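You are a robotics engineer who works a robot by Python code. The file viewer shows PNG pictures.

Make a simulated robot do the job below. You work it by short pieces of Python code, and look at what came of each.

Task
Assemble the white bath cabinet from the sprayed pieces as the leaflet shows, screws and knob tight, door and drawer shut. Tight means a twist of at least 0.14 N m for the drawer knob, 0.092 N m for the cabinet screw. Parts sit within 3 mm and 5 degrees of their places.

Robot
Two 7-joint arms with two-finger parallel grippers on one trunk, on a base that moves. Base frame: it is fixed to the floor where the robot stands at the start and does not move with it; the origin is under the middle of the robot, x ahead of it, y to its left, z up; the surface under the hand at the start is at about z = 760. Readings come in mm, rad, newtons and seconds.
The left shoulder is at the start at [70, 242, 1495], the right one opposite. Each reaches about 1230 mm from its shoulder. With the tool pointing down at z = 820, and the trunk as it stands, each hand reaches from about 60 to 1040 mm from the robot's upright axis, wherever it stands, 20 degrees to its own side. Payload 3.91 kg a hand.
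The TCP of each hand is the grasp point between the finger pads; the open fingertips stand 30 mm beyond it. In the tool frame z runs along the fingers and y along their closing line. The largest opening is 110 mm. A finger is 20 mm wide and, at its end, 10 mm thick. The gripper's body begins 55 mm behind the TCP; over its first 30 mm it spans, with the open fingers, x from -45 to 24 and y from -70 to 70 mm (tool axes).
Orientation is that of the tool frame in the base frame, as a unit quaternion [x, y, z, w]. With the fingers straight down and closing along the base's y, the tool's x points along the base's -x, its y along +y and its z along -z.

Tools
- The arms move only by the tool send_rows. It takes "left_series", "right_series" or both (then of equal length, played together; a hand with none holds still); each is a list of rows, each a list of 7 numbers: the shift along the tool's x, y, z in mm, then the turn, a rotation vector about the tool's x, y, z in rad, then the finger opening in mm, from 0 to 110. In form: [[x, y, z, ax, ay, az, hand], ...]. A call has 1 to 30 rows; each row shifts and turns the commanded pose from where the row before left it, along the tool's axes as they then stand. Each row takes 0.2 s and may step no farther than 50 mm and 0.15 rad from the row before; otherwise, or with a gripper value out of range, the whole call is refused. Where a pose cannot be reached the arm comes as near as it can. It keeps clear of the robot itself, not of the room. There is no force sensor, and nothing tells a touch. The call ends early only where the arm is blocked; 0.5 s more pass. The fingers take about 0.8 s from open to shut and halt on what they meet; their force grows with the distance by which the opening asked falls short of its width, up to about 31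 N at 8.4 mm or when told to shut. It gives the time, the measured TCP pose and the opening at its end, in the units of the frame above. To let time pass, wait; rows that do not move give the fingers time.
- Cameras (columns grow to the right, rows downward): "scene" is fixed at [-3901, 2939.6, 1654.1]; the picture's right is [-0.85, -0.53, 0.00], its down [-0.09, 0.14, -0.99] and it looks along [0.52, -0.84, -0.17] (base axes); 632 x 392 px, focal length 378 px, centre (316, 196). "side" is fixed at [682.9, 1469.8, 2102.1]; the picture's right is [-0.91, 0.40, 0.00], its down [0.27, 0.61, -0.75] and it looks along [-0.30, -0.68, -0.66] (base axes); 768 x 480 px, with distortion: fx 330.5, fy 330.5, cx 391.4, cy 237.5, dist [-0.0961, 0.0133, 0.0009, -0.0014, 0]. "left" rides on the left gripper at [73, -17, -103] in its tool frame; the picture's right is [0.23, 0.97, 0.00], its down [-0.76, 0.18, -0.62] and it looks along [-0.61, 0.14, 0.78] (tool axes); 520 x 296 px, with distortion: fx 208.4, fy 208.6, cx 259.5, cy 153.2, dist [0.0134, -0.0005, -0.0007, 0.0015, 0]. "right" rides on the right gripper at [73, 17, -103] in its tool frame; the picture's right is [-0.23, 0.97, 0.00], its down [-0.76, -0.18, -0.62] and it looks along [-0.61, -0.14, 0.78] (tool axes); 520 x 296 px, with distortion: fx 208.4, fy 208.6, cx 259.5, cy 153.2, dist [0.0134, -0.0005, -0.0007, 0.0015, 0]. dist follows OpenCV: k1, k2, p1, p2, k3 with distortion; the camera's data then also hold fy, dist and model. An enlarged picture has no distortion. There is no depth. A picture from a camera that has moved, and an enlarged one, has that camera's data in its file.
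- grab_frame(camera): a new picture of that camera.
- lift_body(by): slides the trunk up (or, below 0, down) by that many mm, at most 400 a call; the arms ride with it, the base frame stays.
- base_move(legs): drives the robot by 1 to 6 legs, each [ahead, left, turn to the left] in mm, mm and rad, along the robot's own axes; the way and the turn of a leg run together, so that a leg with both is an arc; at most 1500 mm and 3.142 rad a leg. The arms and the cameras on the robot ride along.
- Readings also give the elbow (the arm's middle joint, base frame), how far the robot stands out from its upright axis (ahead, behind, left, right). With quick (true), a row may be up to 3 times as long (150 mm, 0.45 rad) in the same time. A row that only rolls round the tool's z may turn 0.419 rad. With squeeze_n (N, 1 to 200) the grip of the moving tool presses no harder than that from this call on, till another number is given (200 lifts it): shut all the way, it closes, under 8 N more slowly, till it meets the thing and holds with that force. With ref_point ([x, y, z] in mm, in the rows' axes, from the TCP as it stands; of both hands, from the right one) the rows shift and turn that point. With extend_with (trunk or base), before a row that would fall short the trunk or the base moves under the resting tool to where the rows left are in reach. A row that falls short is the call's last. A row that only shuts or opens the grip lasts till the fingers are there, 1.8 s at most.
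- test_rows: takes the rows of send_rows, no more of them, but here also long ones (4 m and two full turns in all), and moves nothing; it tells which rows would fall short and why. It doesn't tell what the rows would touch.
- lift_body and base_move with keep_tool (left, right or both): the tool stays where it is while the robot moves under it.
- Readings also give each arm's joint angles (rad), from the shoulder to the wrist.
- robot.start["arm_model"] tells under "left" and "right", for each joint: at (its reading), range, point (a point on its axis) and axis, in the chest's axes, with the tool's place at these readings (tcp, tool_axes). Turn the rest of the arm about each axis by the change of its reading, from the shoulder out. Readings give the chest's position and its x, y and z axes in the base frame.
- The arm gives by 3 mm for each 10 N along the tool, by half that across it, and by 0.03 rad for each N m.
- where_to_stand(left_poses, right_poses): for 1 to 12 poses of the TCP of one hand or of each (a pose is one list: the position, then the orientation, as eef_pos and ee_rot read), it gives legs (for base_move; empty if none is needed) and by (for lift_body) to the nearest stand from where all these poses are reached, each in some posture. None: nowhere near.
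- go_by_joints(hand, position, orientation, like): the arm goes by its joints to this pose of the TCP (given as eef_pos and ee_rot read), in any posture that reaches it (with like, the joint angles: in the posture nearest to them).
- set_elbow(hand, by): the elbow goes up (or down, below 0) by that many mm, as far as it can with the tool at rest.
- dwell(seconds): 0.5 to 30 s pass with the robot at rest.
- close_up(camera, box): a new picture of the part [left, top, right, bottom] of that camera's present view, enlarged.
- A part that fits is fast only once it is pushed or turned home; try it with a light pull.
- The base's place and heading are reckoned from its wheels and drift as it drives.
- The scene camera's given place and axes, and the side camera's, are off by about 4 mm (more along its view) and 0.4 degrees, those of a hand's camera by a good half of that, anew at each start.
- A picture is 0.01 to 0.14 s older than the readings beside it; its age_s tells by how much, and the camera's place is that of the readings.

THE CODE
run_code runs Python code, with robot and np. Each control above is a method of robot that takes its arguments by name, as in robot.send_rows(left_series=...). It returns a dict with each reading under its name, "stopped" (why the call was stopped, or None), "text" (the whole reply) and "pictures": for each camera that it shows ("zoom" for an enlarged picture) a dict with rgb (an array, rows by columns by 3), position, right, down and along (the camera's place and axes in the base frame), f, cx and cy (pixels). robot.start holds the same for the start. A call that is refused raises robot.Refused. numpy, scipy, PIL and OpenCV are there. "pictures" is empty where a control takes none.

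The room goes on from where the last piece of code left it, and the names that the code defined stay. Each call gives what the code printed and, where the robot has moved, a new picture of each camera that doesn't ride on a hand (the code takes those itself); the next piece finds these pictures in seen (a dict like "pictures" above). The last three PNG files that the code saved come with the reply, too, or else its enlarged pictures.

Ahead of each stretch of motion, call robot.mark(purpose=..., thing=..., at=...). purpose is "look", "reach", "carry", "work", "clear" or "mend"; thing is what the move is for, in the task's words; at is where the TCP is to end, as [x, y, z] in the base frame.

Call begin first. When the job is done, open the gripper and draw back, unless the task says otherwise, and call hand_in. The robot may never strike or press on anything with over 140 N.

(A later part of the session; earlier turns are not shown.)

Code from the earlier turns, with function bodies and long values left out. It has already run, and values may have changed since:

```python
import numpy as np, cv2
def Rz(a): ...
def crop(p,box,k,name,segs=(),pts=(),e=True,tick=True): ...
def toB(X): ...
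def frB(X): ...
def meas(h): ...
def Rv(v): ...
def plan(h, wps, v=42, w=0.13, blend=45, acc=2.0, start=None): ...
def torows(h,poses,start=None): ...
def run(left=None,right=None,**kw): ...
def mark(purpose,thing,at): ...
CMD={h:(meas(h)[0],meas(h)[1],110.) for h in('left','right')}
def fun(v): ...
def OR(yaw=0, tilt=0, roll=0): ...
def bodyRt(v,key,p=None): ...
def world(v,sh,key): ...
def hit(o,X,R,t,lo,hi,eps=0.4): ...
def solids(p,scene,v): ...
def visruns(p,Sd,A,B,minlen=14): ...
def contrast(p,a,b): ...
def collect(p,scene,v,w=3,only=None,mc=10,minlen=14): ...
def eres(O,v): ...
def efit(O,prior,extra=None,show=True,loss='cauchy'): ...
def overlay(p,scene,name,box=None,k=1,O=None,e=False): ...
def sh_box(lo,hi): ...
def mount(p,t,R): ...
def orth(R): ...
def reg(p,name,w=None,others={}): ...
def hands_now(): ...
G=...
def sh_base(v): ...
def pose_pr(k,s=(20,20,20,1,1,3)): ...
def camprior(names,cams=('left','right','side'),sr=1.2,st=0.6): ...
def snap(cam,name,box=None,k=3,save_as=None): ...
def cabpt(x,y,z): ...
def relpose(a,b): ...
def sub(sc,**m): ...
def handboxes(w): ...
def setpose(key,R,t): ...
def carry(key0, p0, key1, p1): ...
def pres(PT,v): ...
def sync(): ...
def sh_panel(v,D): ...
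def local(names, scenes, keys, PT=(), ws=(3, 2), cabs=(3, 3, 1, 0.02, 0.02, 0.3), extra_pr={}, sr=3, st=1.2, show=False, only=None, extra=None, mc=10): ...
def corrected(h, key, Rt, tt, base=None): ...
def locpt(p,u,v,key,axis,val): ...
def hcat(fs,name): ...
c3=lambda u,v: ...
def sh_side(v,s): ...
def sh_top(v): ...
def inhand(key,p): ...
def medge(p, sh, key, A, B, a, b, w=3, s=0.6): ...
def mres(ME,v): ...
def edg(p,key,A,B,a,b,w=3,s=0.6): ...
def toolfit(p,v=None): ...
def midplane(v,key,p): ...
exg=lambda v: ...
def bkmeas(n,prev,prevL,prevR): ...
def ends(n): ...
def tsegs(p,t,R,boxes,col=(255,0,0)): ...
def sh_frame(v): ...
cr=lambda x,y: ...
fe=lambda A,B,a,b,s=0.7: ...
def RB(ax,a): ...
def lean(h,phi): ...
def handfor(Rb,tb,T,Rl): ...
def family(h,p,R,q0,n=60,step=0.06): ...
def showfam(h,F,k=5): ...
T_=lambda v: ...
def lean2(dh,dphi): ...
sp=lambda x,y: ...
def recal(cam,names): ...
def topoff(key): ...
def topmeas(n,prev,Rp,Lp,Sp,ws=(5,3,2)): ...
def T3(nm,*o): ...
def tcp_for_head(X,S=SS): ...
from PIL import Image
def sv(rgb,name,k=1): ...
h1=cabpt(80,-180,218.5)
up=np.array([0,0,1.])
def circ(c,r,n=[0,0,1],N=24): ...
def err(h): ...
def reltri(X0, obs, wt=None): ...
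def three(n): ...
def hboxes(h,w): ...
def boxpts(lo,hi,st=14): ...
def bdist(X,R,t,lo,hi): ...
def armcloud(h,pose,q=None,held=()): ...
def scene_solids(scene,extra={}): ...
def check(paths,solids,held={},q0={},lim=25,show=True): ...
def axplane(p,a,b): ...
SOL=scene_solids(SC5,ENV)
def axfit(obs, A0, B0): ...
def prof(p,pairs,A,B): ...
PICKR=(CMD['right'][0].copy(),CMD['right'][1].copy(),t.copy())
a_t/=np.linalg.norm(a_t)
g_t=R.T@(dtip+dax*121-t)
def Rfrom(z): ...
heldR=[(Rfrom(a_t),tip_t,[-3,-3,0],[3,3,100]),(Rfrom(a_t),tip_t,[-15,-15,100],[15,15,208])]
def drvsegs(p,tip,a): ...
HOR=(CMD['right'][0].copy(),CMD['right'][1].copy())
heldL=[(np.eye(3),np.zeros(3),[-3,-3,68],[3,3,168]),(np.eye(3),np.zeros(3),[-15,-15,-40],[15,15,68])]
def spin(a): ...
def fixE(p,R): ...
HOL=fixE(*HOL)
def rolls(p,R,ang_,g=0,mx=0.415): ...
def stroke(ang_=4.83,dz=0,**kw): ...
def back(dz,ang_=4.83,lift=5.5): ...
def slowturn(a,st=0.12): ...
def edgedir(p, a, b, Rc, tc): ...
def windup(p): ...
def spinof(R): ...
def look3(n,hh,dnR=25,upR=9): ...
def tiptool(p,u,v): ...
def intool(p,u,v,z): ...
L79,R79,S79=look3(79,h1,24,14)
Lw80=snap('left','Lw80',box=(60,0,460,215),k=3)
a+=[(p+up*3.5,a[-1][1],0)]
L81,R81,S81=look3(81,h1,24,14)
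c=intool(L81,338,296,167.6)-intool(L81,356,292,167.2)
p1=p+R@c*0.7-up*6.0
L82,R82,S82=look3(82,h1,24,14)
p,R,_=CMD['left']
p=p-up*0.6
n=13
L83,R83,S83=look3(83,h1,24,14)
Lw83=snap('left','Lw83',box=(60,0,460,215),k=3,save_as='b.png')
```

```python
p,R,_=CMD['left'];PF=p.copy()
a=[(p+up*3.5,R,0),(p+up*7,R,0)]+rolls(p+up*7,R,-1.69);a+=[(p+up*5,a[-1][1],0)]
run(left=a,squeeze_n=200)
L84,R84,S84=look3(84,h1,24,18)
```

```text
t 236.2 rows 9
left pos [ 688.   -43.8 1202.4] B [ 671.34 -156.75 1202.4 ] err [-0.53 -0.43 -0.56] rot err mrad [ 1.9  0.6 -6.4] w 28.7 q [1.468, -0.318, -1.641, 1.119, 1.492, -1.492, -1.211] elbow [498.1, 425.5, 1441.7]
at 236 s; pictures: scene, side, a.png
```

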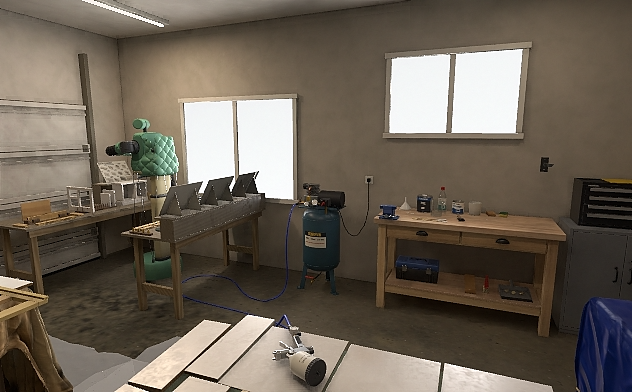

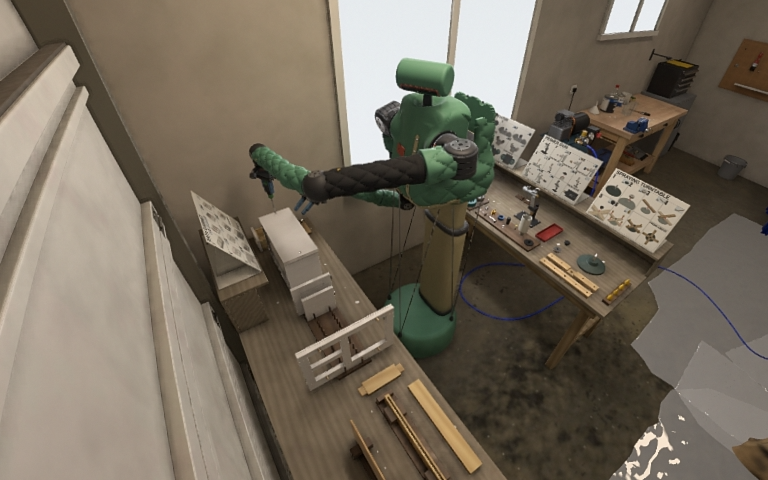

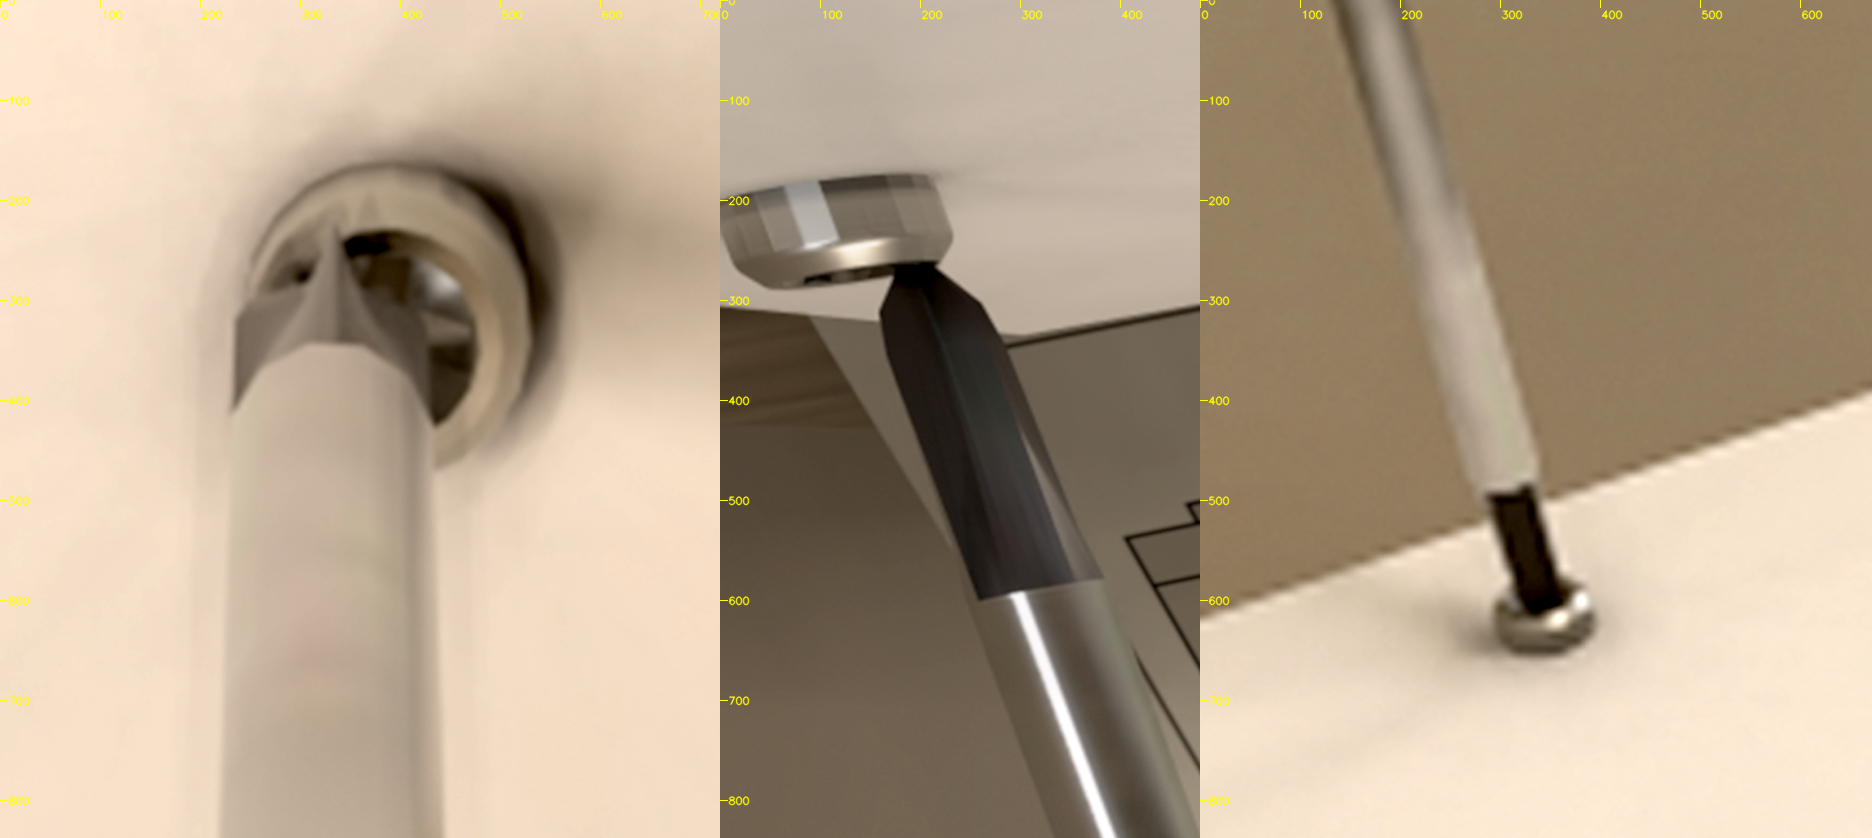

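```python
print('ecc',tiptool(L84,332,342)-[2.9,-0.7],tiptool(L83,372,313)-[2.9,-0.7],tiptool(L82,403,328)-[2.9,-0.7],tiptool(L81,356,342)-[2.9,-0.7])
d=reltri(h1+up*4,[(L84,(387,345),(333,290)),(R84,(130,276),(193,264))])
p,R,_=CMD['left'];c=np.r_[-d[:2],0]
run(left=[(p+up*1.5+c*0.3,R,0),(p+up*1.3+c,R,0),(p+c,R,0)])
L85,R85,S85=look3(85,h1,24,18)
```

```text
ecc [ 0.28 -0.11] [ 0.16 -0.2 ] [0.05 0.29] [0.16 0.25]
rel [0.2  2.6  0.04] res mm [-0.14 -0.2  -0.18  0.12]
t 237.2 rows 3
left pos [ 687.3  -44.6 1202.4] B [ 670.51 -157.43 1202.4 ] err [-1.46  1.36 -0.56] rot err mrad [ 3.8  1.3 -6.4] w 28.7 q [1.466, -0.323, -1.641, 1.112, 1.492, -1.494, -1.213] elbow [497.6, 422.9, 1443.7]
at 237 s; pictures: scene, side, a.png
```

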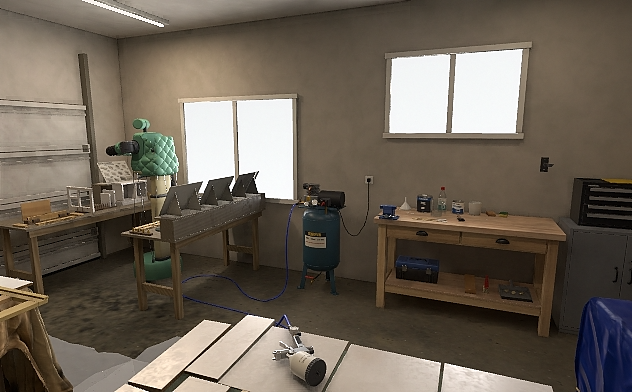

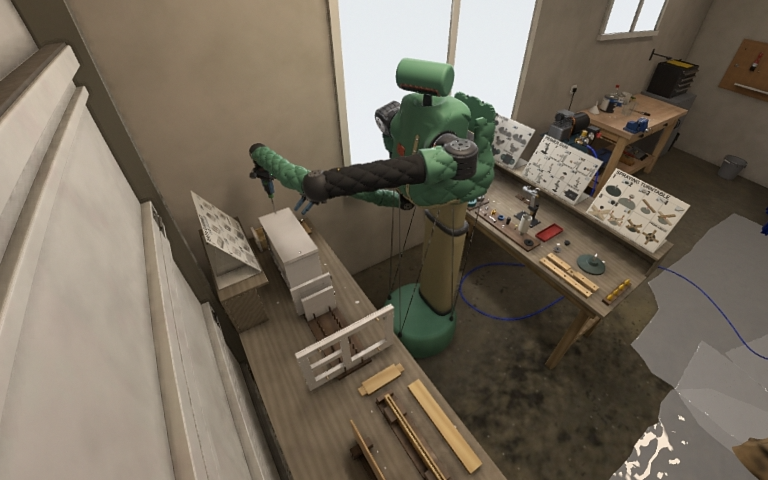

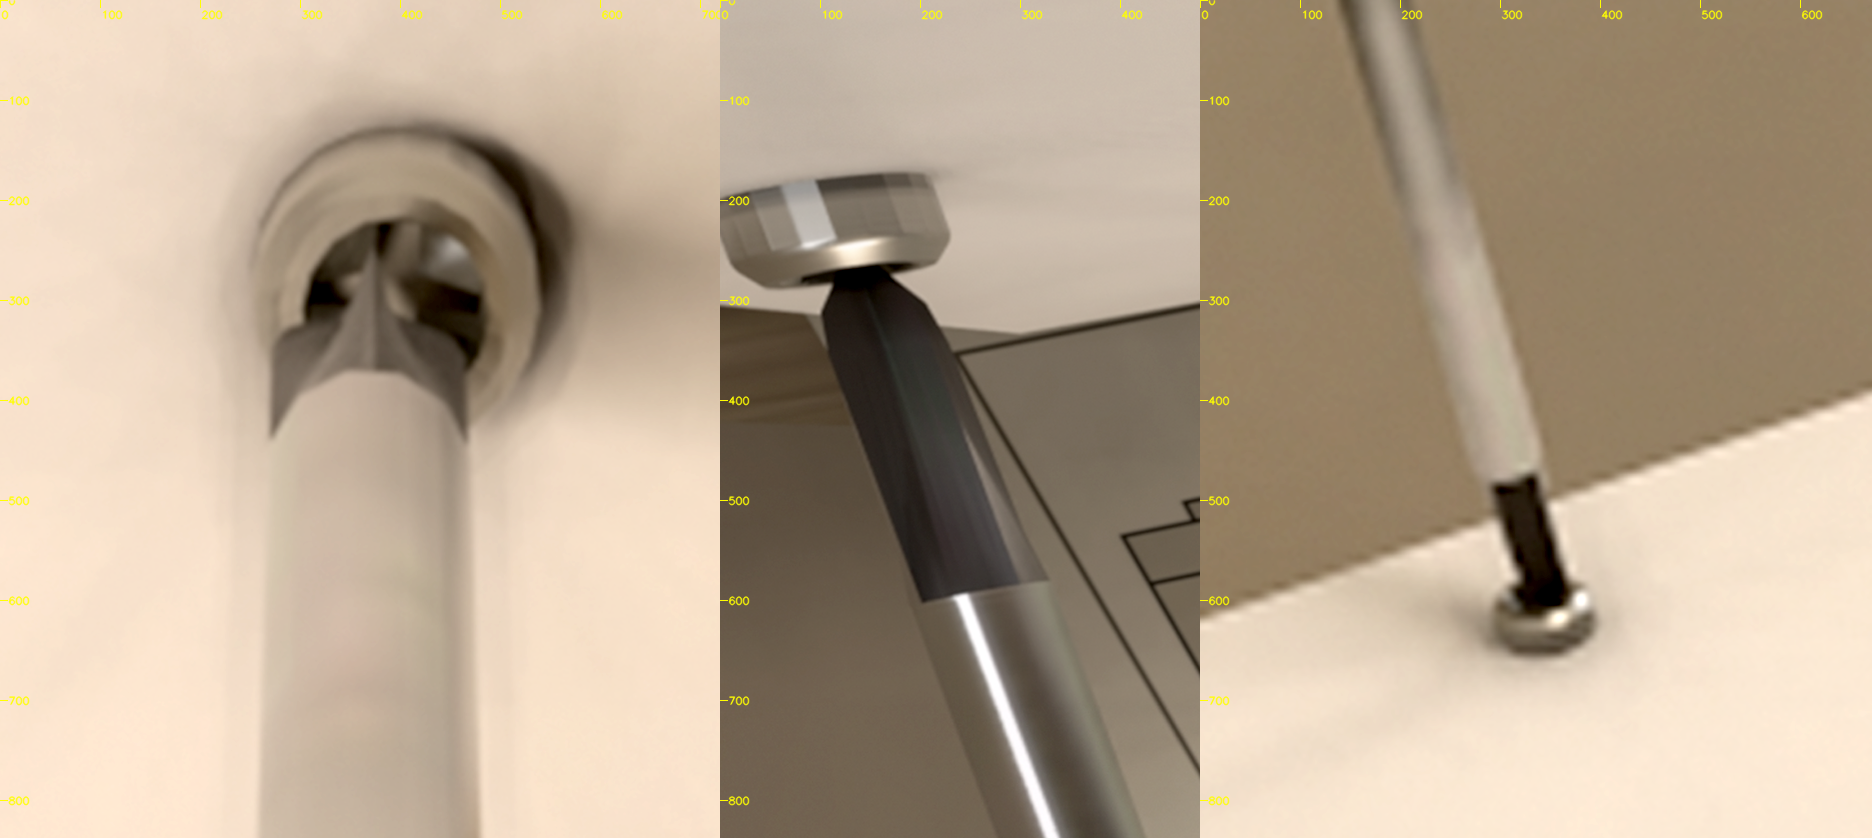

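```python
d=reltri(h1+up*4,[(L85,(396,310),(370,320)),(R85,(128,276),(135,268))])
p,R,_=CMD['left'];c=np.r_[-d[:2]*0.7,0]
run(left=[(p+c-up*2,R,0),(p+c-up*5.3,R,0)])
L86,R86,S86=look3(86,h1,24,18)
Lw86=snap('left','Lw86',box=(60,0,460,215),k=3);print(windup(Lw86))
```

```text
rel [-0.76  0.54 -0.17] res mm [-0.1  -0.14 -0.12  0.08]
t 237.7 rows 2
left pos [ 688.9  -45.6 1199.5] B [ 671.93 -158.68 1199.5 ] err [-0.45  0.65  1.84] rot err mrad [ 9.5  3.2 -8.3] w 28.7 q [1.463, -0.328, -1.644, 1.101, 1.491, -1.496, -1.218] elbow [497.6, 420.0, 1441.0]
[(np.float64(10.3), 0.02, 77), (np.float64(10.5), 0.1, 156)]
at 238 s; pictures: scene, side, a.png
```

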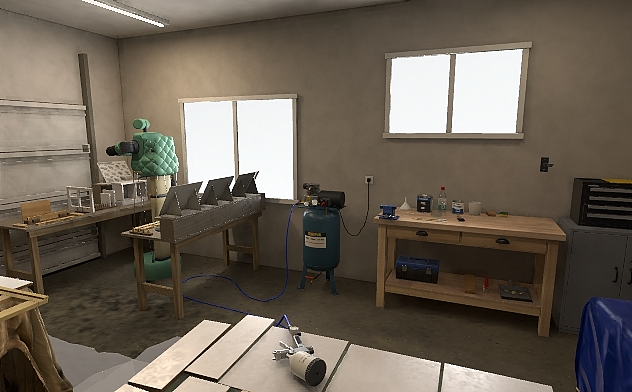

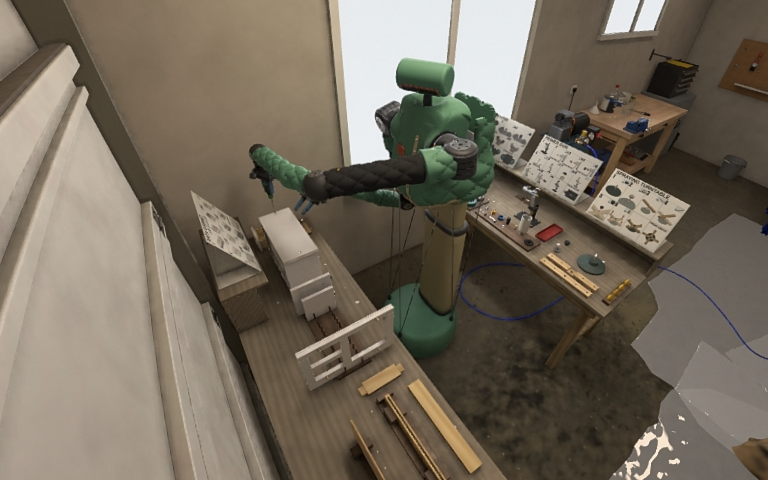

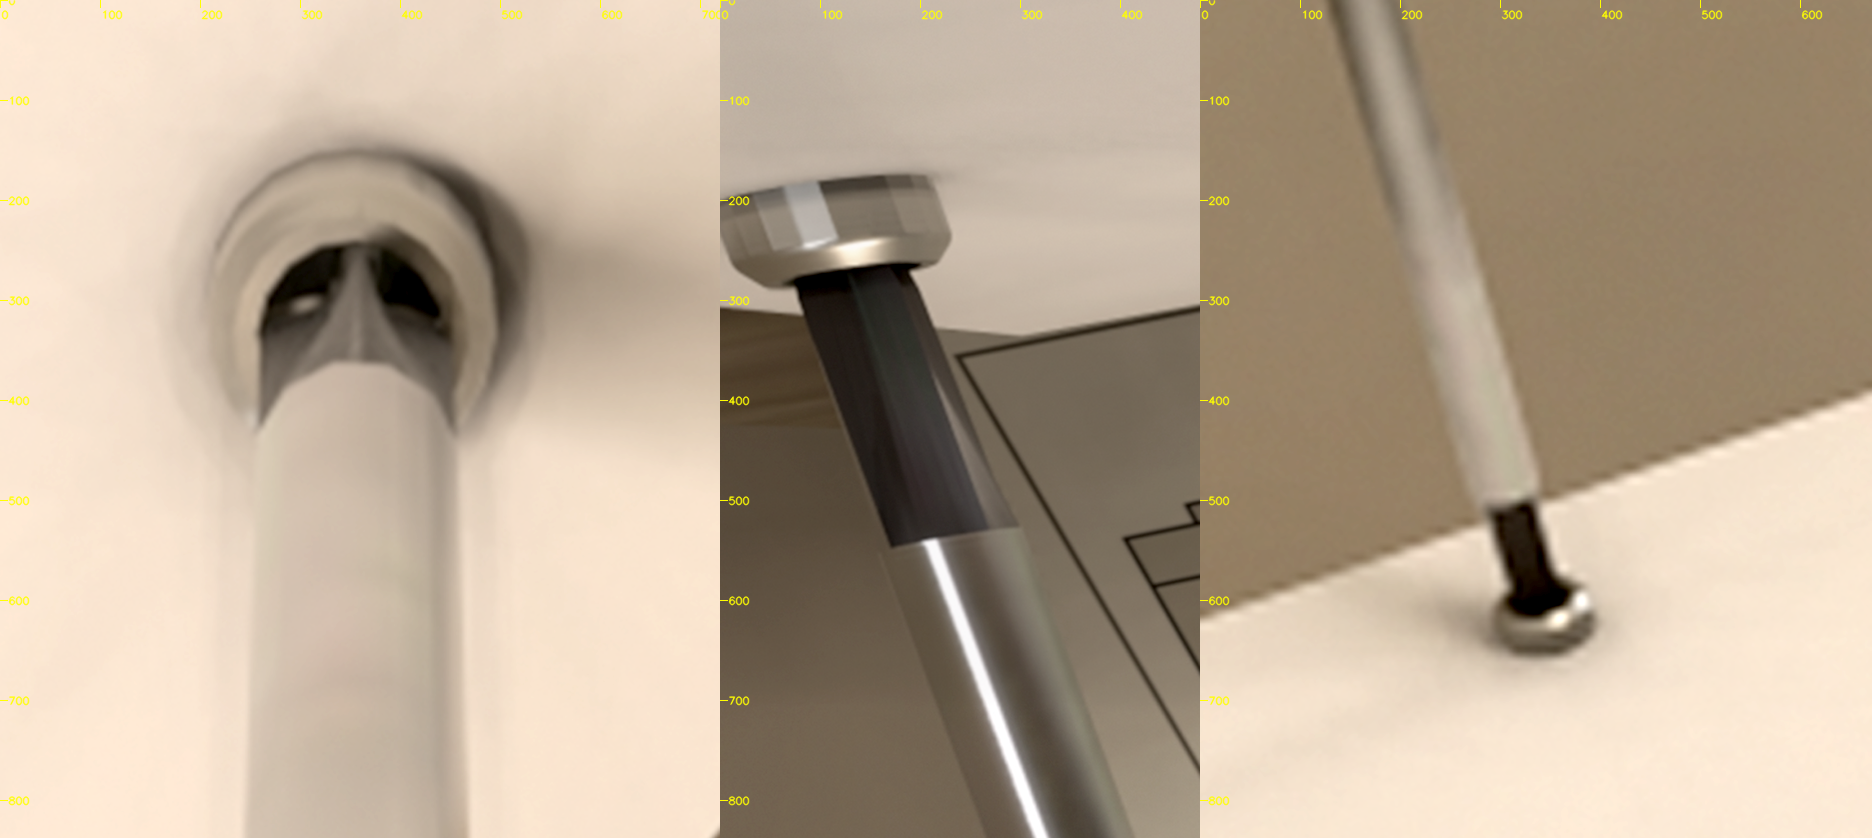

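```python
Lh86=snap('left','Lh86',box=(210,40,310,190),k=6.33)
p,R,_=CMD['left'];n=7
run(left=[(p,R,0)]+[(p,R@Rv([0,0,0.87*(i+1)/n]),0) for i in range(n)],squeeze_n=7)
L87,R87,S87=look3(87,h1,24,18)
Lw87=snap('left','Lw87',box=(60,0,460,215),k=3);print(windup(Lw87))
Lh87=snap('left','Lh87',box=(210,40,310,190),k=6.33)
Image.fromarray(np.hstack([Lh86['rgb'],Lh87['rgb']])).save('b.png')
```

```text
t 239.7 rows 8
left pos [ 687.9  -46.8 1198. ] B [ 670.74 -159.69 1198.  ] err [-1.45 -0.55  0.34] rot err mrad [ 8.4  3.1 10. ] w 29.9 q [1.466, -0.33, -1.646, 1.098, 1.496, -1.494, -2.077] elbow [496.2, 420.6, 1441.7]
[(np.float64(-4.7), 0.05, 66), (np.float64(-5.0), 0.11, 201)]
at 240 s; pictures: scene, side, a.png, b.png
```

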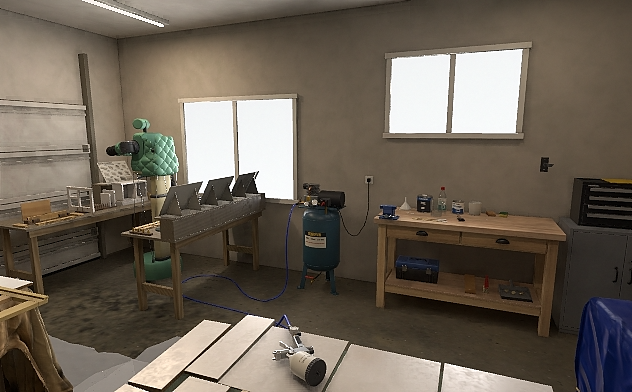

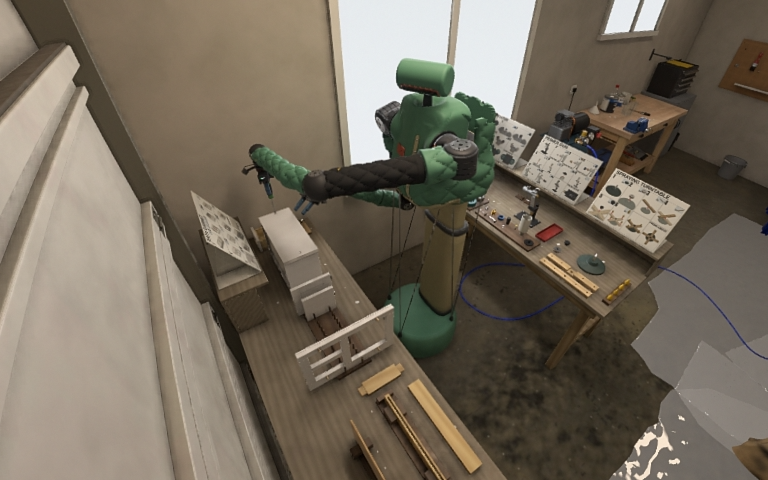

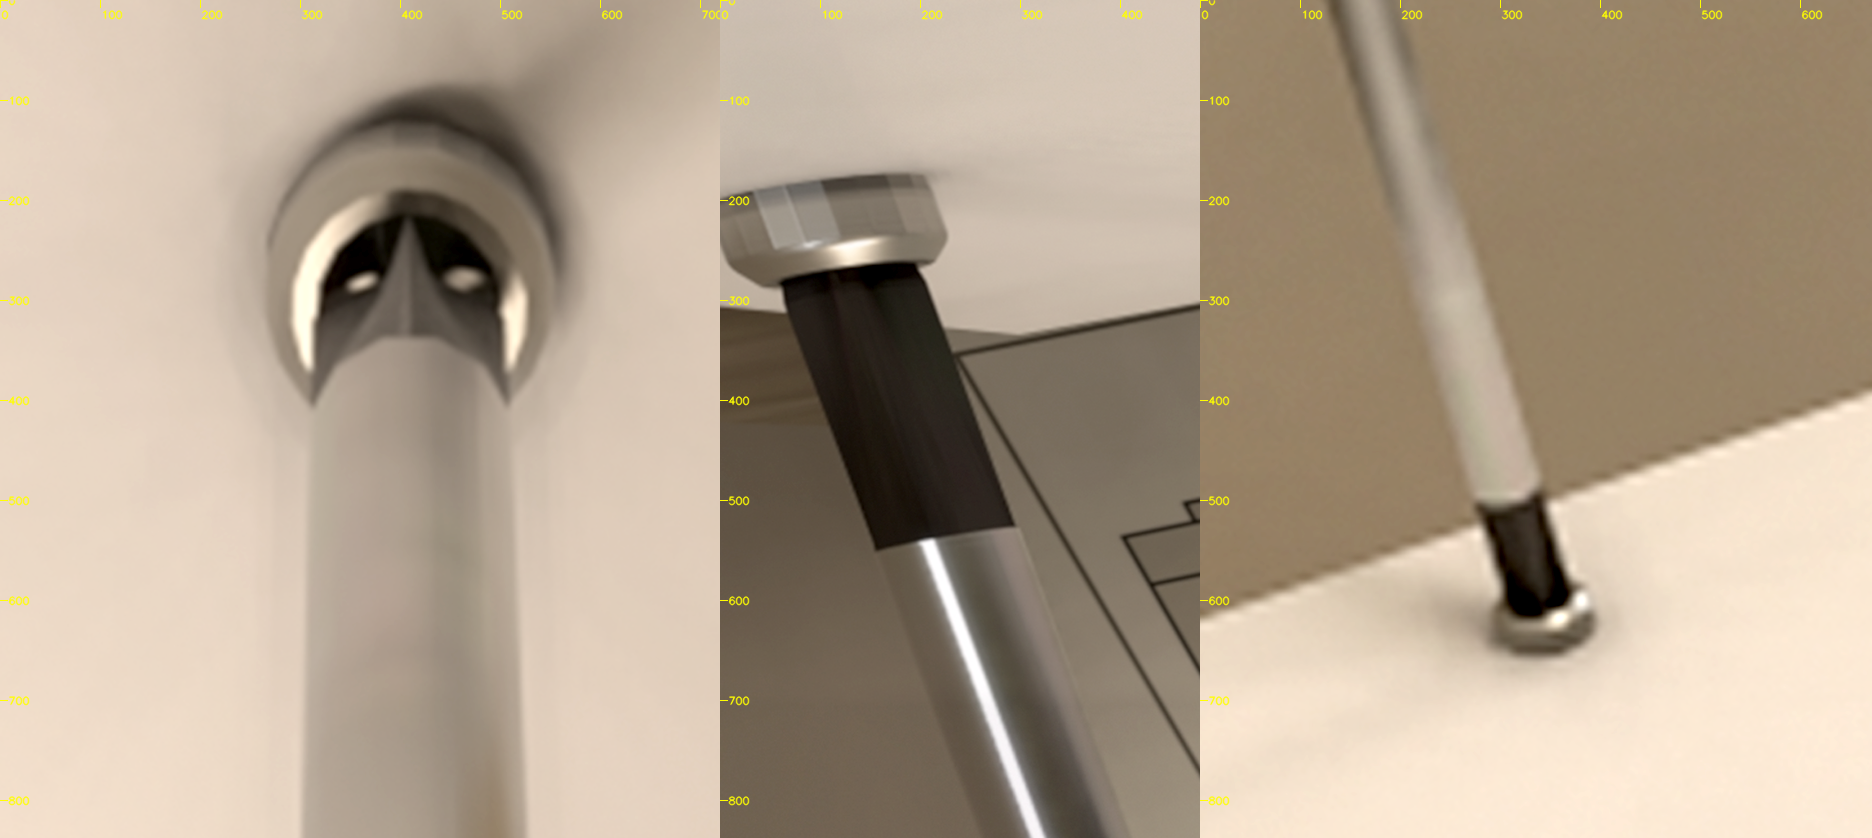

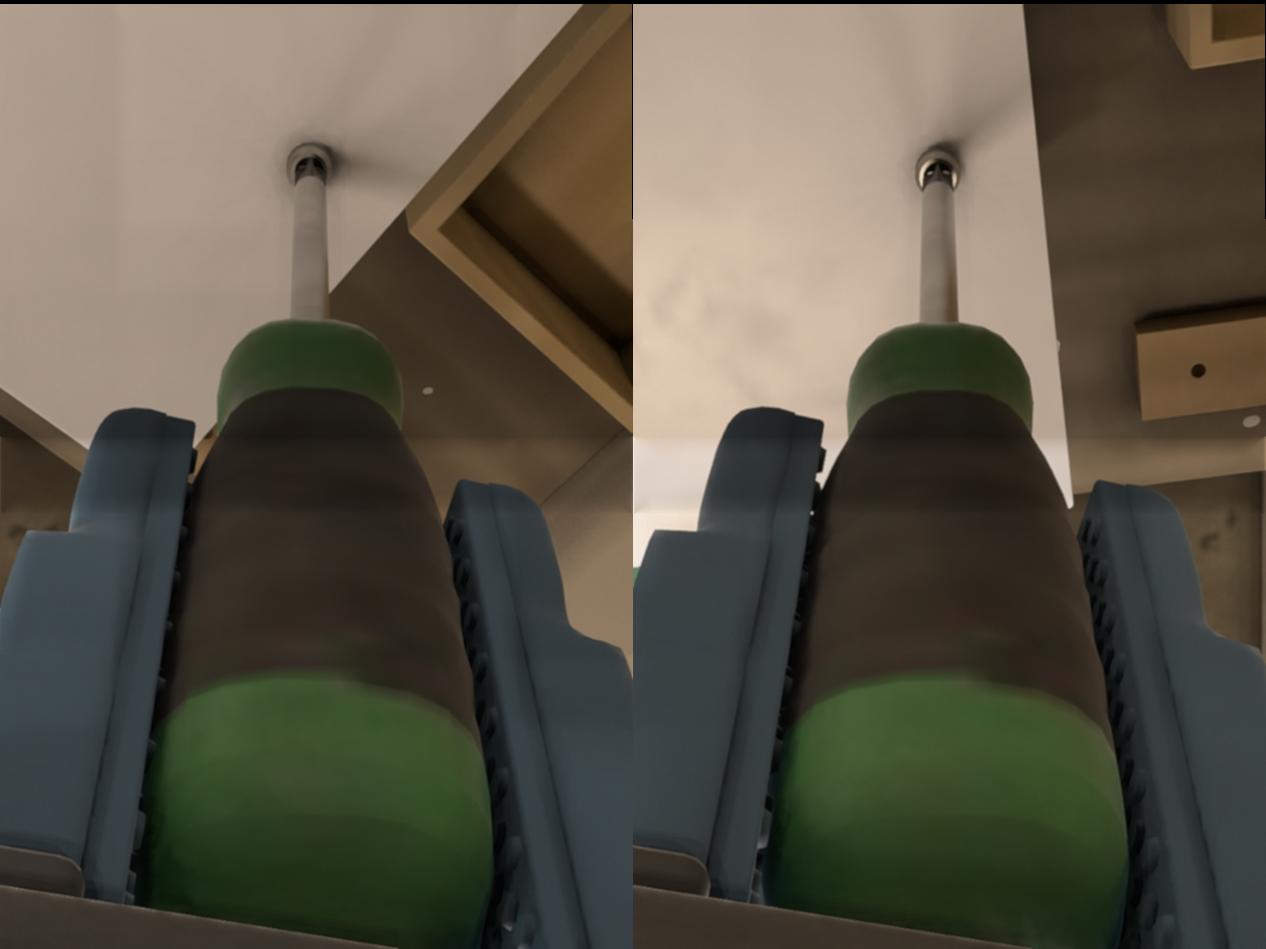

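```python
p,R,_=CMD['left'];cur=spinof(R);print(cur);cur=cur-360 if cur>0 else cur
pLh,RLh2=HOL;pRh,RRh2=HOR
def qplan(h,wps,start=None,v=42,w=0.3,blend=45): return plan(h,wps,v=v,w=w,blend=blend,start=start)
pre=[(p,R@Rv([0,0,-0.06]),0),(p+up*6,R@Rv([0,0,-0.06]),0)]
st=pre[-1]
pl=pre+qplan('left',[(p+up*32,spin(cur+12),0),(frB([625,60,1236]),RB('x',-6)@spin(-105),0),(frB([535,335,1215]),RB('x',-24)@spin(-20),0),(pLh-RLh2[:,2]*90,RLh2,0),(pLh,RLh2,0)],start=st,blend=[15,80,60,45,40])
pr=plan('right',[(frB([480,70,1020]),OR(55,57),46),(pRh-RRh2[:,2]*55,RRh2,46)],blend=60)
pr=[CMD['right']]*3+pr
print(len(pl),len(pr))
q=check({'left':pl,'right':pr},SOL,held={'left':heldL},lim=30)
print(np.array([toB(a+b[:,2]*168) for a,b,c in pl]).round().T)
rows=np.array(torows('left',pl));print(np.linalg.norm(rows[:,3:6],axis=1).max())
```

```text
158.10476479563502
25 15
left N 25 end q [ 0.71  0.79 -1.5   2.04  1.1  -0.62  1.13] elbowB [ 334.  890. 1182.] ikerr 0.1 margins {2: 0.09}
right N 15 end q [-0.16  0.25 -0.2   2.09  1.   -1.55 -1.14] elbowB [ 12. -76. 958.] ikerr 0.1 margins {}
   near ('left', 'held', 'rsF') (11.0, 0)
   near ('left', 'held', 'tpF') (-0.5, 0)
   near ('right', 'hand', 'tpF') (28.9, 4)
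   near ('Lheld', 'Rhand') (9.7, 19)
[[ 672.  672.  672.  668.  658.  649.  640.  633.  622.  609.  595.  580.  567.  556.  546.  536.  524.  514.  505.  496.  488.  482.  481.  481.  481.]
 [-159. -159. -159. -145. -109.  -73.  -37.   -1.   34.   67.   99.  130.  160.  191.  222.  249.  259.  255.  250.  246.  241.  227.  201.  181.  174.]
 [1030. 1036. 1045. 1062. 1063. 1065. 1066. 1067. 1067. 1067. 1066. 1064. 1063. 1063. 1062. 1053. 1027.  993.  960.  927.  895.  862.  832.  811.  804.]]
0.266038660211545
at 240 s; pictures: none, as the robot has not moved
```

```python
pl=pre+qplan('left',[(p+up*32,spin(cur+12),0),(frB([625,60,1236]),RB('x',-6)@spin(-105),0),(frB([535,350,1215]),RB('x',-24)@spin(-20),0),(pLh-RLh2[:,2]*110,RLh2,0),(pLh,RLh2,0)],start=st,blend=[15,80,60,45,40])
prA=plan('right',[(frB([480,70,1020]),OR(55,57),46),(pRh-RRh2[:,2]*80,RRh2,46)],blend=60)
prB=plan('right',[(pRh-RRh2[:,2]*32,RRh2,48)],start=prA[-1],v=30)
pr=[CMD['right']]*(len(pl)-len(prA)-len(prB))+prA+prB
q=check({'left':pl,'right':pr},SOL,held={'left':heldL},lim=30)
mark('carry','screwdriver',pLh)
run(left=pl[:2],squeeze_n=16)
run(left=pl[2:],right=pr[2:],quick=True)
R88=snap('right','R88',box=(150,0,400,215),k=4)
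L88=snap('left','L88',box=(150,20,350,190),k=5)
t,R=meas('left');tipw=t+R@[0,0,166];axw=-R[:,2]
a=crop(R88,[0,0,1000,850],1,None,drvsegs(R88,tipw,axw));b=crop(L88,[0,0,1000,850],1,None)
Image.fromarray(np.hstack([a,b])).save('a.png')
tr,Rr=meas('right');print('axis at s=121 in right tool',Rr.T@(tipw+axw*121-tr),Rr.T@axw,'want',g_t,a_t)
```

```text
left N 25 end q [ 0.71  0.79 -1.5   2.04  1.1  -0.62  1.13] elbowB [ 334.  890. 1183.] ikerr 0.1 margins {2: 0.09}
right N 25 end q [-0.16  0.23 -0.23  2.06  0.97 -1.53 -1.16] elbowB [ 11. -66. 956.] ikerr 0.1 margins {}
   near ('left', 'held', 'rsF') (11.0, 0)
   near ('left', 'held', 'tpF') (-0.5, 0)
   near ('right', 'hand', 'tpF') (28.9, 10)
   near ('Lhand', 'Rhand') (18.3, 24)
   near ('Lheld', 'Rhand') (10.3, 24)
t 240.4 rows 2
left pos [ 688.3  -46.2 1202.8] B [ 671.24 -159.17 1202.8 ] err [-1.05  0.05 -0.86] rot err mrad [-0.2 -2.  -3.8] w 29.7 q [1.466, -0.321, -1.639, 1.112, 1.489, -1.491, -2.025] elbow [501.1, 423.4, 1440.0]
t 246.4 rows 23
left pos [426.7 369.6 922. ] B [481.85 294.11 922.  ] err [ 0.37  0.82 -0.67] rot err mrad [ 3.4 -0.  -2.3] w 29.7 q [0.705, 0.77, -1.504, 2.035, 1.056, -0.628, 1.159] elbow [184.6, 935.8, 1181.3]
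right pos [438.4 297.9 926.9] B [481.56 221.46 926.9 ] err [1.51 0.5  0.49] rot err mrad [-0.2 -1.1  3.4] w 47.5 q [-0.18, 0.239, -0.218, 2.054, 0.983, -1.517, -1.183] elbow [13.9, -60.4, 969.6]
axis at s=121 in right tool [-0.06 -0.2  54.84] [-1.   -0.    0.05] want [-0.07  0.   23.21] [-1.    0.    0.06]
at 246 s; pictures: scene, side, a.png
```

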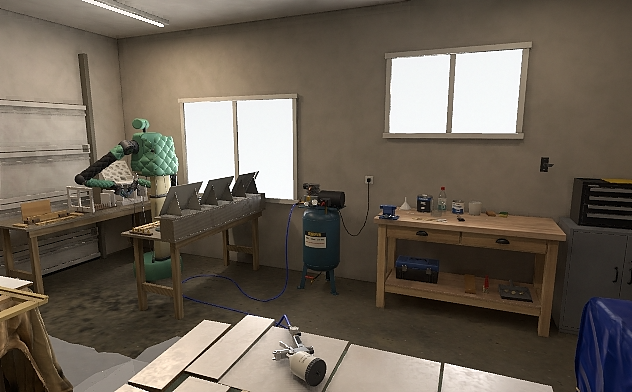

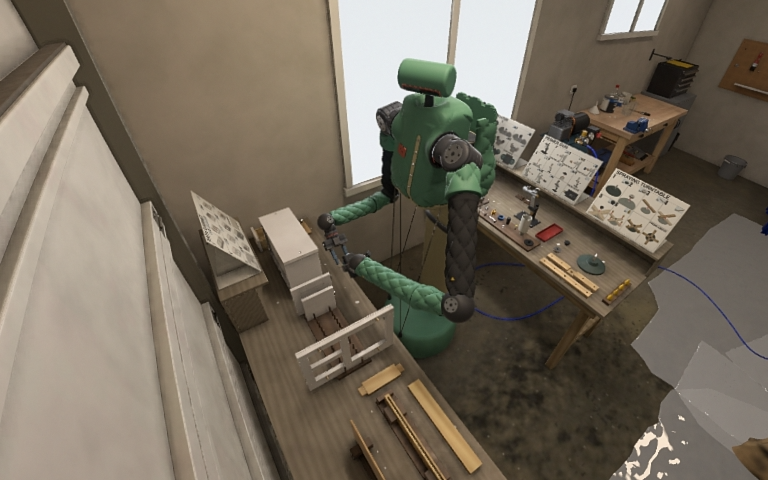

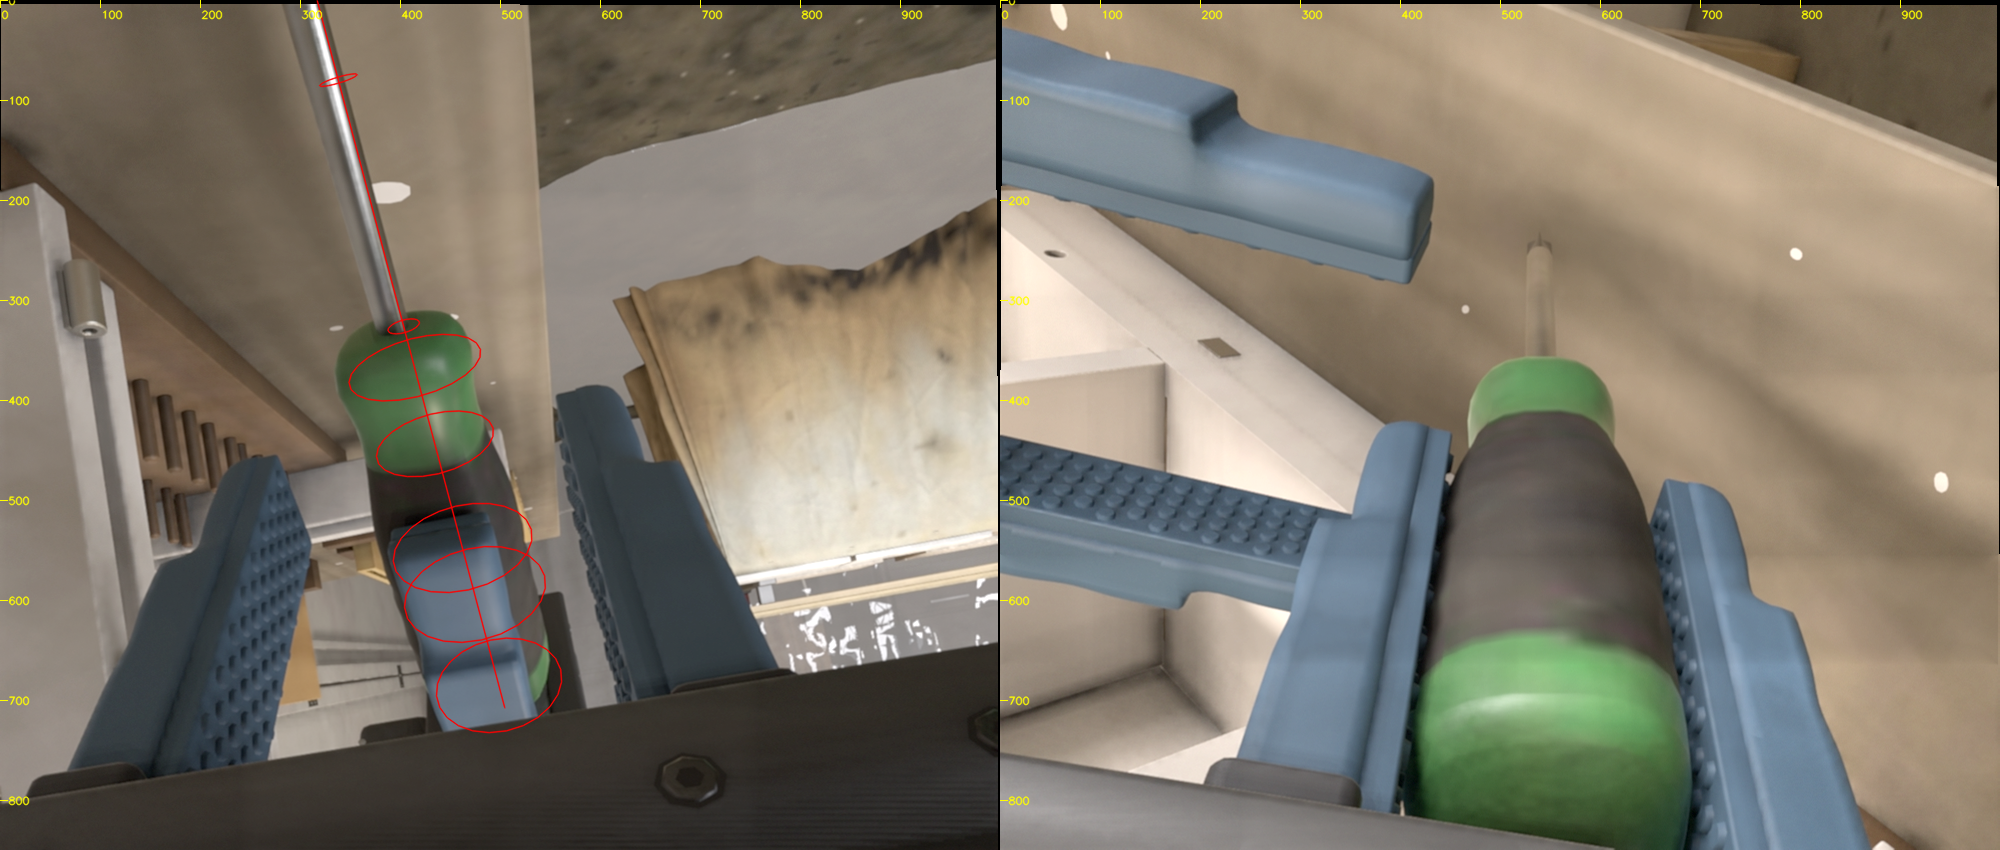

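```python
p,R,_=CMD['right'];tg=p+R@[0,-0.8,31.0]
mark('reach','screwdriver',tg)
run(right=plan('right',[(tg,R,42,20)])+[(tg,R,0)],squeeze_n=200)
R89=snap('right','R89',box=(150,0,400,215),k=4)
L89=snap('left','L89',box=(150,20,350,190),k=5)
Image.fromarray(np.hstack([R89['rgb'][:850],L89['rgb'][:850]])).save('a.png')
print({k:np.round(G[k],2) for k in ('D','Dd','W','shA','shB','shT','sh','do','doW','doH','doT','g0','g1','bkT','bkW')})
```

```text
t 248.4 rows 4
right pos [434.5 320.3 905.1] B [481.41 244.19 905.1 ] err [ 0.61  0.04 -0.57] rot err mrad [-5.1 -2.8  2.8] w 26.6 q [-0.178, 0.218, -0.255, 2.018, 0.946, -1.477, -1.196] elbow [9.8, -46.8, 965.5]
{'D': np.float64(169.7), 'Dd': np.float64(150.72), 'W': np.float64(400.08), 'shA': np.float64(151.25), 'shB': np.float64(150.7), 'shT': np.float64(14.74), 'sh': array([604.69, 376.85, 777.18,  -0.01,  -0.02,   0.29]), 'do': array([591.13, 324.78, 777.08,  -0.02,  -0.02,   0.17]), 'doW': np.float64(190.02), 'doH': np.float64(185.42), 'doT': np.float64(15.04), 'g0': np.float64(151.44), 'g1': np.float64(157.98), 'bkT': np.float64(5.96), 'bkW': np.float64(353.16)}
at 248 s; pictures: scene, side, a.png
```

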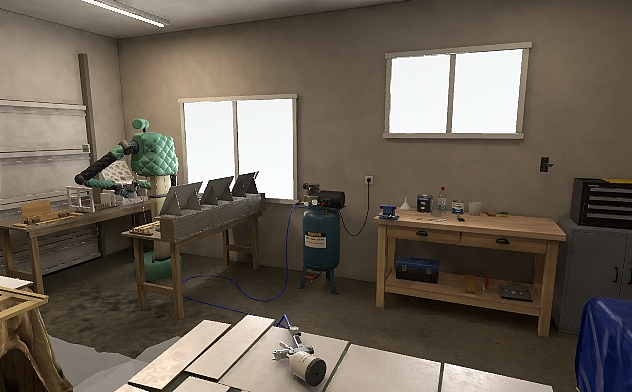

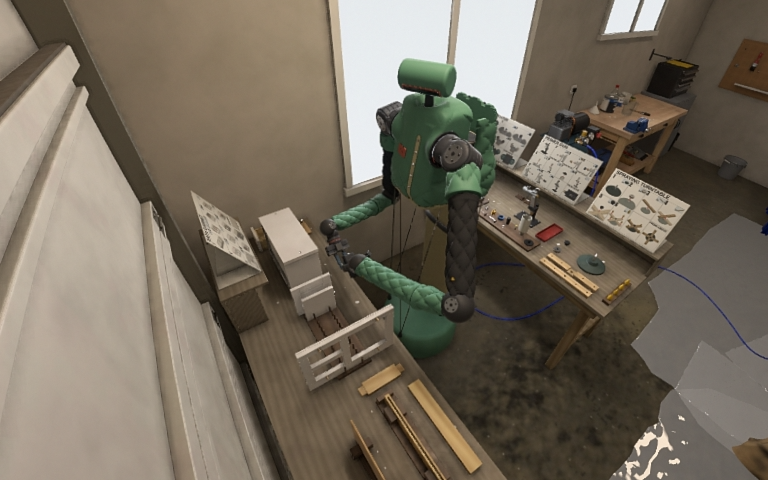

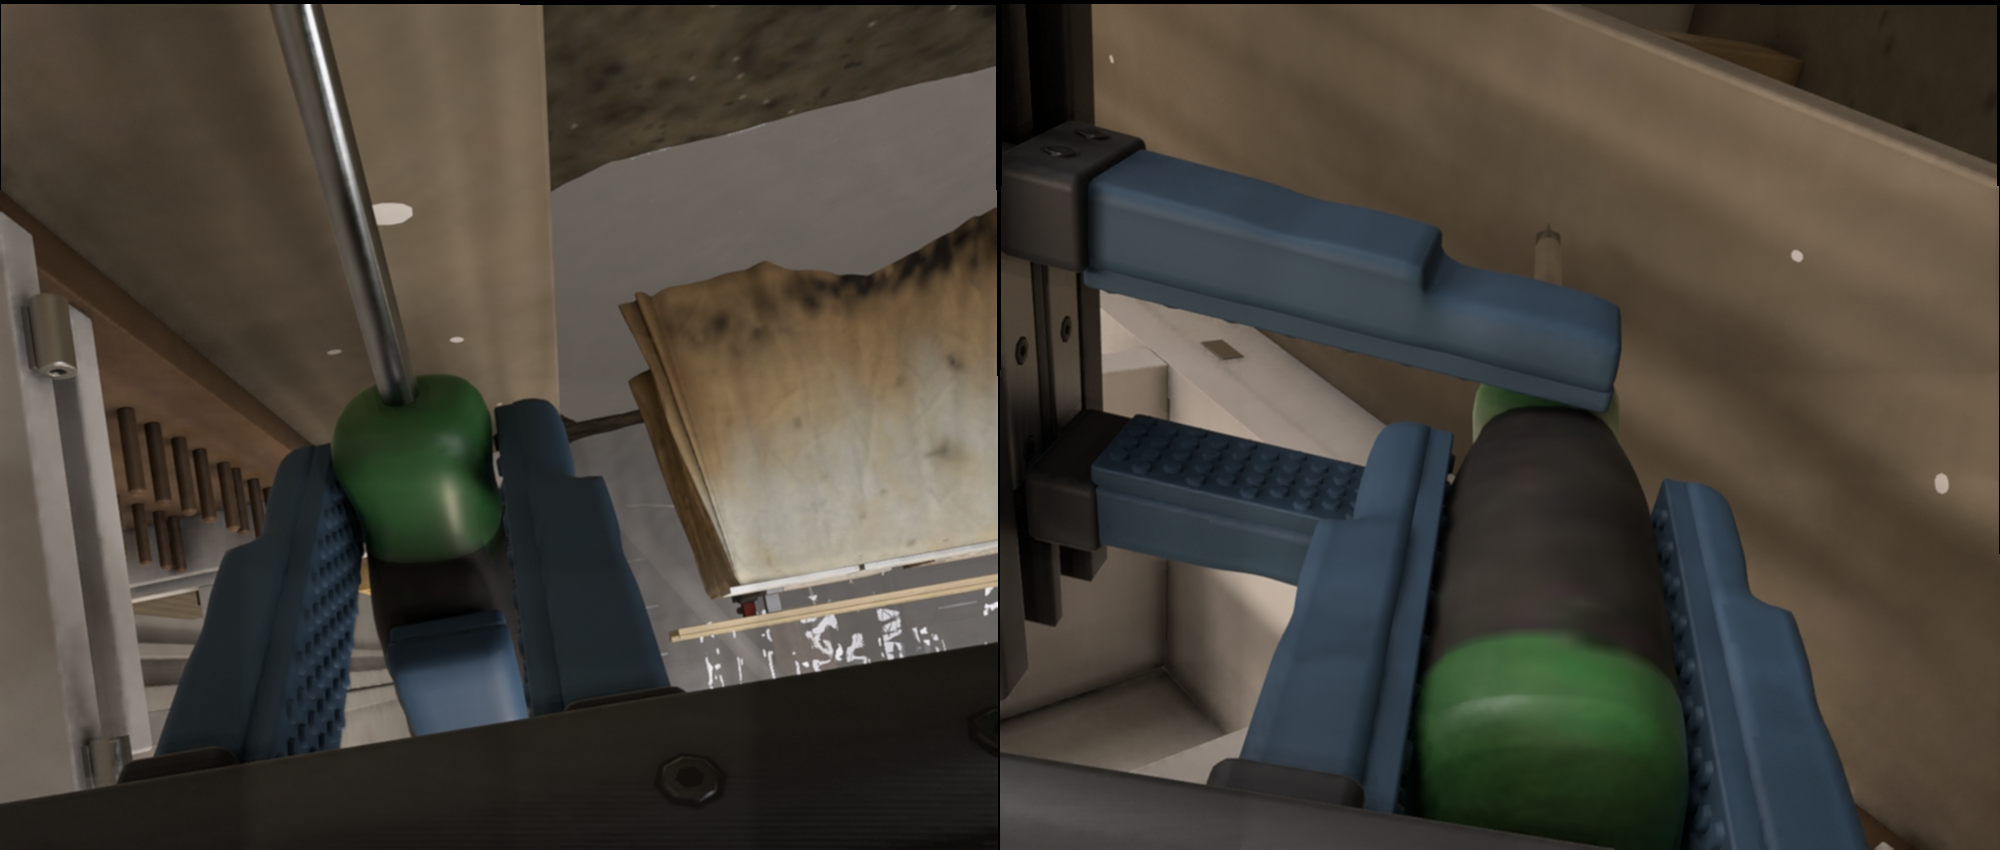

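```python
Rs,ts=bodyRt(G,'sh');al=18
Rgs=Rz(G['sh'][5])@OR(0,al);tgs=ts+Rs@[G['shA']/2,0,G['shB']-4.4];print(toB(tgs))
pL,RL,_=CMD['left'];pR,RR,_=CMD['right']
pl=plan('left',[(pL-RL[:,2]*120,RL,46),(frB([590,385,1050]),RB('x',-15)@OR(0,25),36),(tgs+up*50,Rgs,34)],start=(pL,RL,46),blend=[30,50,30])
pp_,Rp_,_=PICKR
pr=[CMD['right']]*4+plan('right',[(pp_+up*35,Rp_,0),(pp_+up*5,Rp_,0,18)],blend=25)
q=check({'left':pl,'right':pr},SOL,held={'right':heldR},lim=25)
# shelf in the left tool frame
Rsl=Rgs.T@Rs;tsl=Rgs.T@(ts-tgs)
heldS=[(Rsl,tsl,[0,-7.4,0],[G['shA'],7.4,G['shB']])]
Rc,tc=bodyRt(G,'cab')
Rst=Rc@np.c_[[0,-1,0],[0,0,1],[-1,0,0]]
def shelfpose(x): return Rst,cabpt(x+G['shB'],-100+G['shA']/2,100)
def handS(x):
    Rb,tb=shelfpose(x);Rh=Rb@Rsl.T;return tb-Rh@tsl,Rh
SOL2={k:v for k,v in SOL.items() if k!='sh'}
pi_,Ri_=handS(-G['shB']-6);print(toB(pi_),Ri_)
pl2=plan('left',[(tgs,Rgs,30),(tgs+up*60,Rgs,15),(frB([480,365,1000]),OR(0,35),15),(frB([400,120,940]),Ri_@Rv([0.25,0,0]),15),(pi_+frB([-25,0,0]),Ri_,15),(pi_,Ri_,15)],start=pl[-1],blend=[0,20,60,80,20,20])
Rob2=OR(48,75);tob2=frB([490,-185,1000])
pr2=plan('right',[(pp_+up*60,Rp_,44),(frB([480,60,920]),OR(65,40),44),(tob2,Rob2,44)],start=(pp_,Rp_,44))
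q2=check({'left':pl2,'right':pr2},SOL2,held={'left':heldS},q0=q,lim=25)
pe,Re=handS(0);pl3=plan('left',[(pe,Re,15)],start=pl2[-1])
q3=check({'left':pl3,'right':[pr2[-1]]},SOL2,held={'left':heldS},q0=q2,lim=25)
```

```text
[680.27 377.26 923.5 ]
left N 13 end q [ 0.99  0.65 -1.52  1.89  0.73 -1.34  1.33] elbowB [ 443.  836. 1244.] ikerr 0.0 margins {}
right N 13 end q [-0.04  0.21 -0.59  1.87  0.25 -1.65 -0.93] elbowB [ 70. -39. 952.] ikerr 0.1 margins {}
   near ('Lhand', 'Rhand') (13.9, 0)
   near ('Lhand', 'Rheld') (7.8, 0)
   near ('left', 'hand', 'do') (11.7, 12)
   near ('left', 'hand', 'sh') (16.0, 12)
   near ('right', 'hand', 'bench') (8.2, 12)
   near ('right', 'held', 'bench') (0.8, 12)
[439.54 -76.87 911.58] [[ 0.14 -0.    0.99]
 [ 0.99 -0.   -0.14]
 [ 0.    1.    0.  ]]
left N 28 end q [ 1.04 -0.37 -2.41  1.46 -0.33 -1.84  0.63] elbowB [ 473.  320. 1211.] ikerr 0.1 margins {2: 0.03, 6: 0.06}
right N 15 end q [-0.36  0.3   0.55  1.93  1.67 -1.28 -1.3 ] elbowB [ -89. -123.  995.] ikerr 0.0 margins {}
   near ('left', 'hand', 'do') (12.0, 0)
   near ('right', 'hand', 'bench') (13.3, 0)
   near ('left', 'held', 'do') (-4.9, 9)
   near ('left', 'held', 'lsF') (2.7, 15)
   near ('left', 'held', 'dvF') (6.0, 27)
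   near ('left', 'held', 'rsF') (5.7, 27)
left N 6 end q [ 1.12 -0.31 -2.37  1.29 -0.31 -1.59  0.7 ] elbowB [ 505.  346. 1243.] ikerr 0.1 margins {2: 0.04}
right N 1 end q [-0.36  0.3   0.55  1.93  1.67 -1.28 -1.3 ] elbowB [ -89. -123.  995.] ikerr 0.0 margins {}
   near ('left', 'held', 'dvF') (-3.1, 0)
   near ('left', 'held', 'rsF') (-3.0, 5)
   near ('left', 'held', 'bkF') (1.0, 5)
at 248 s; pictures: none, as the robot has not moved
```

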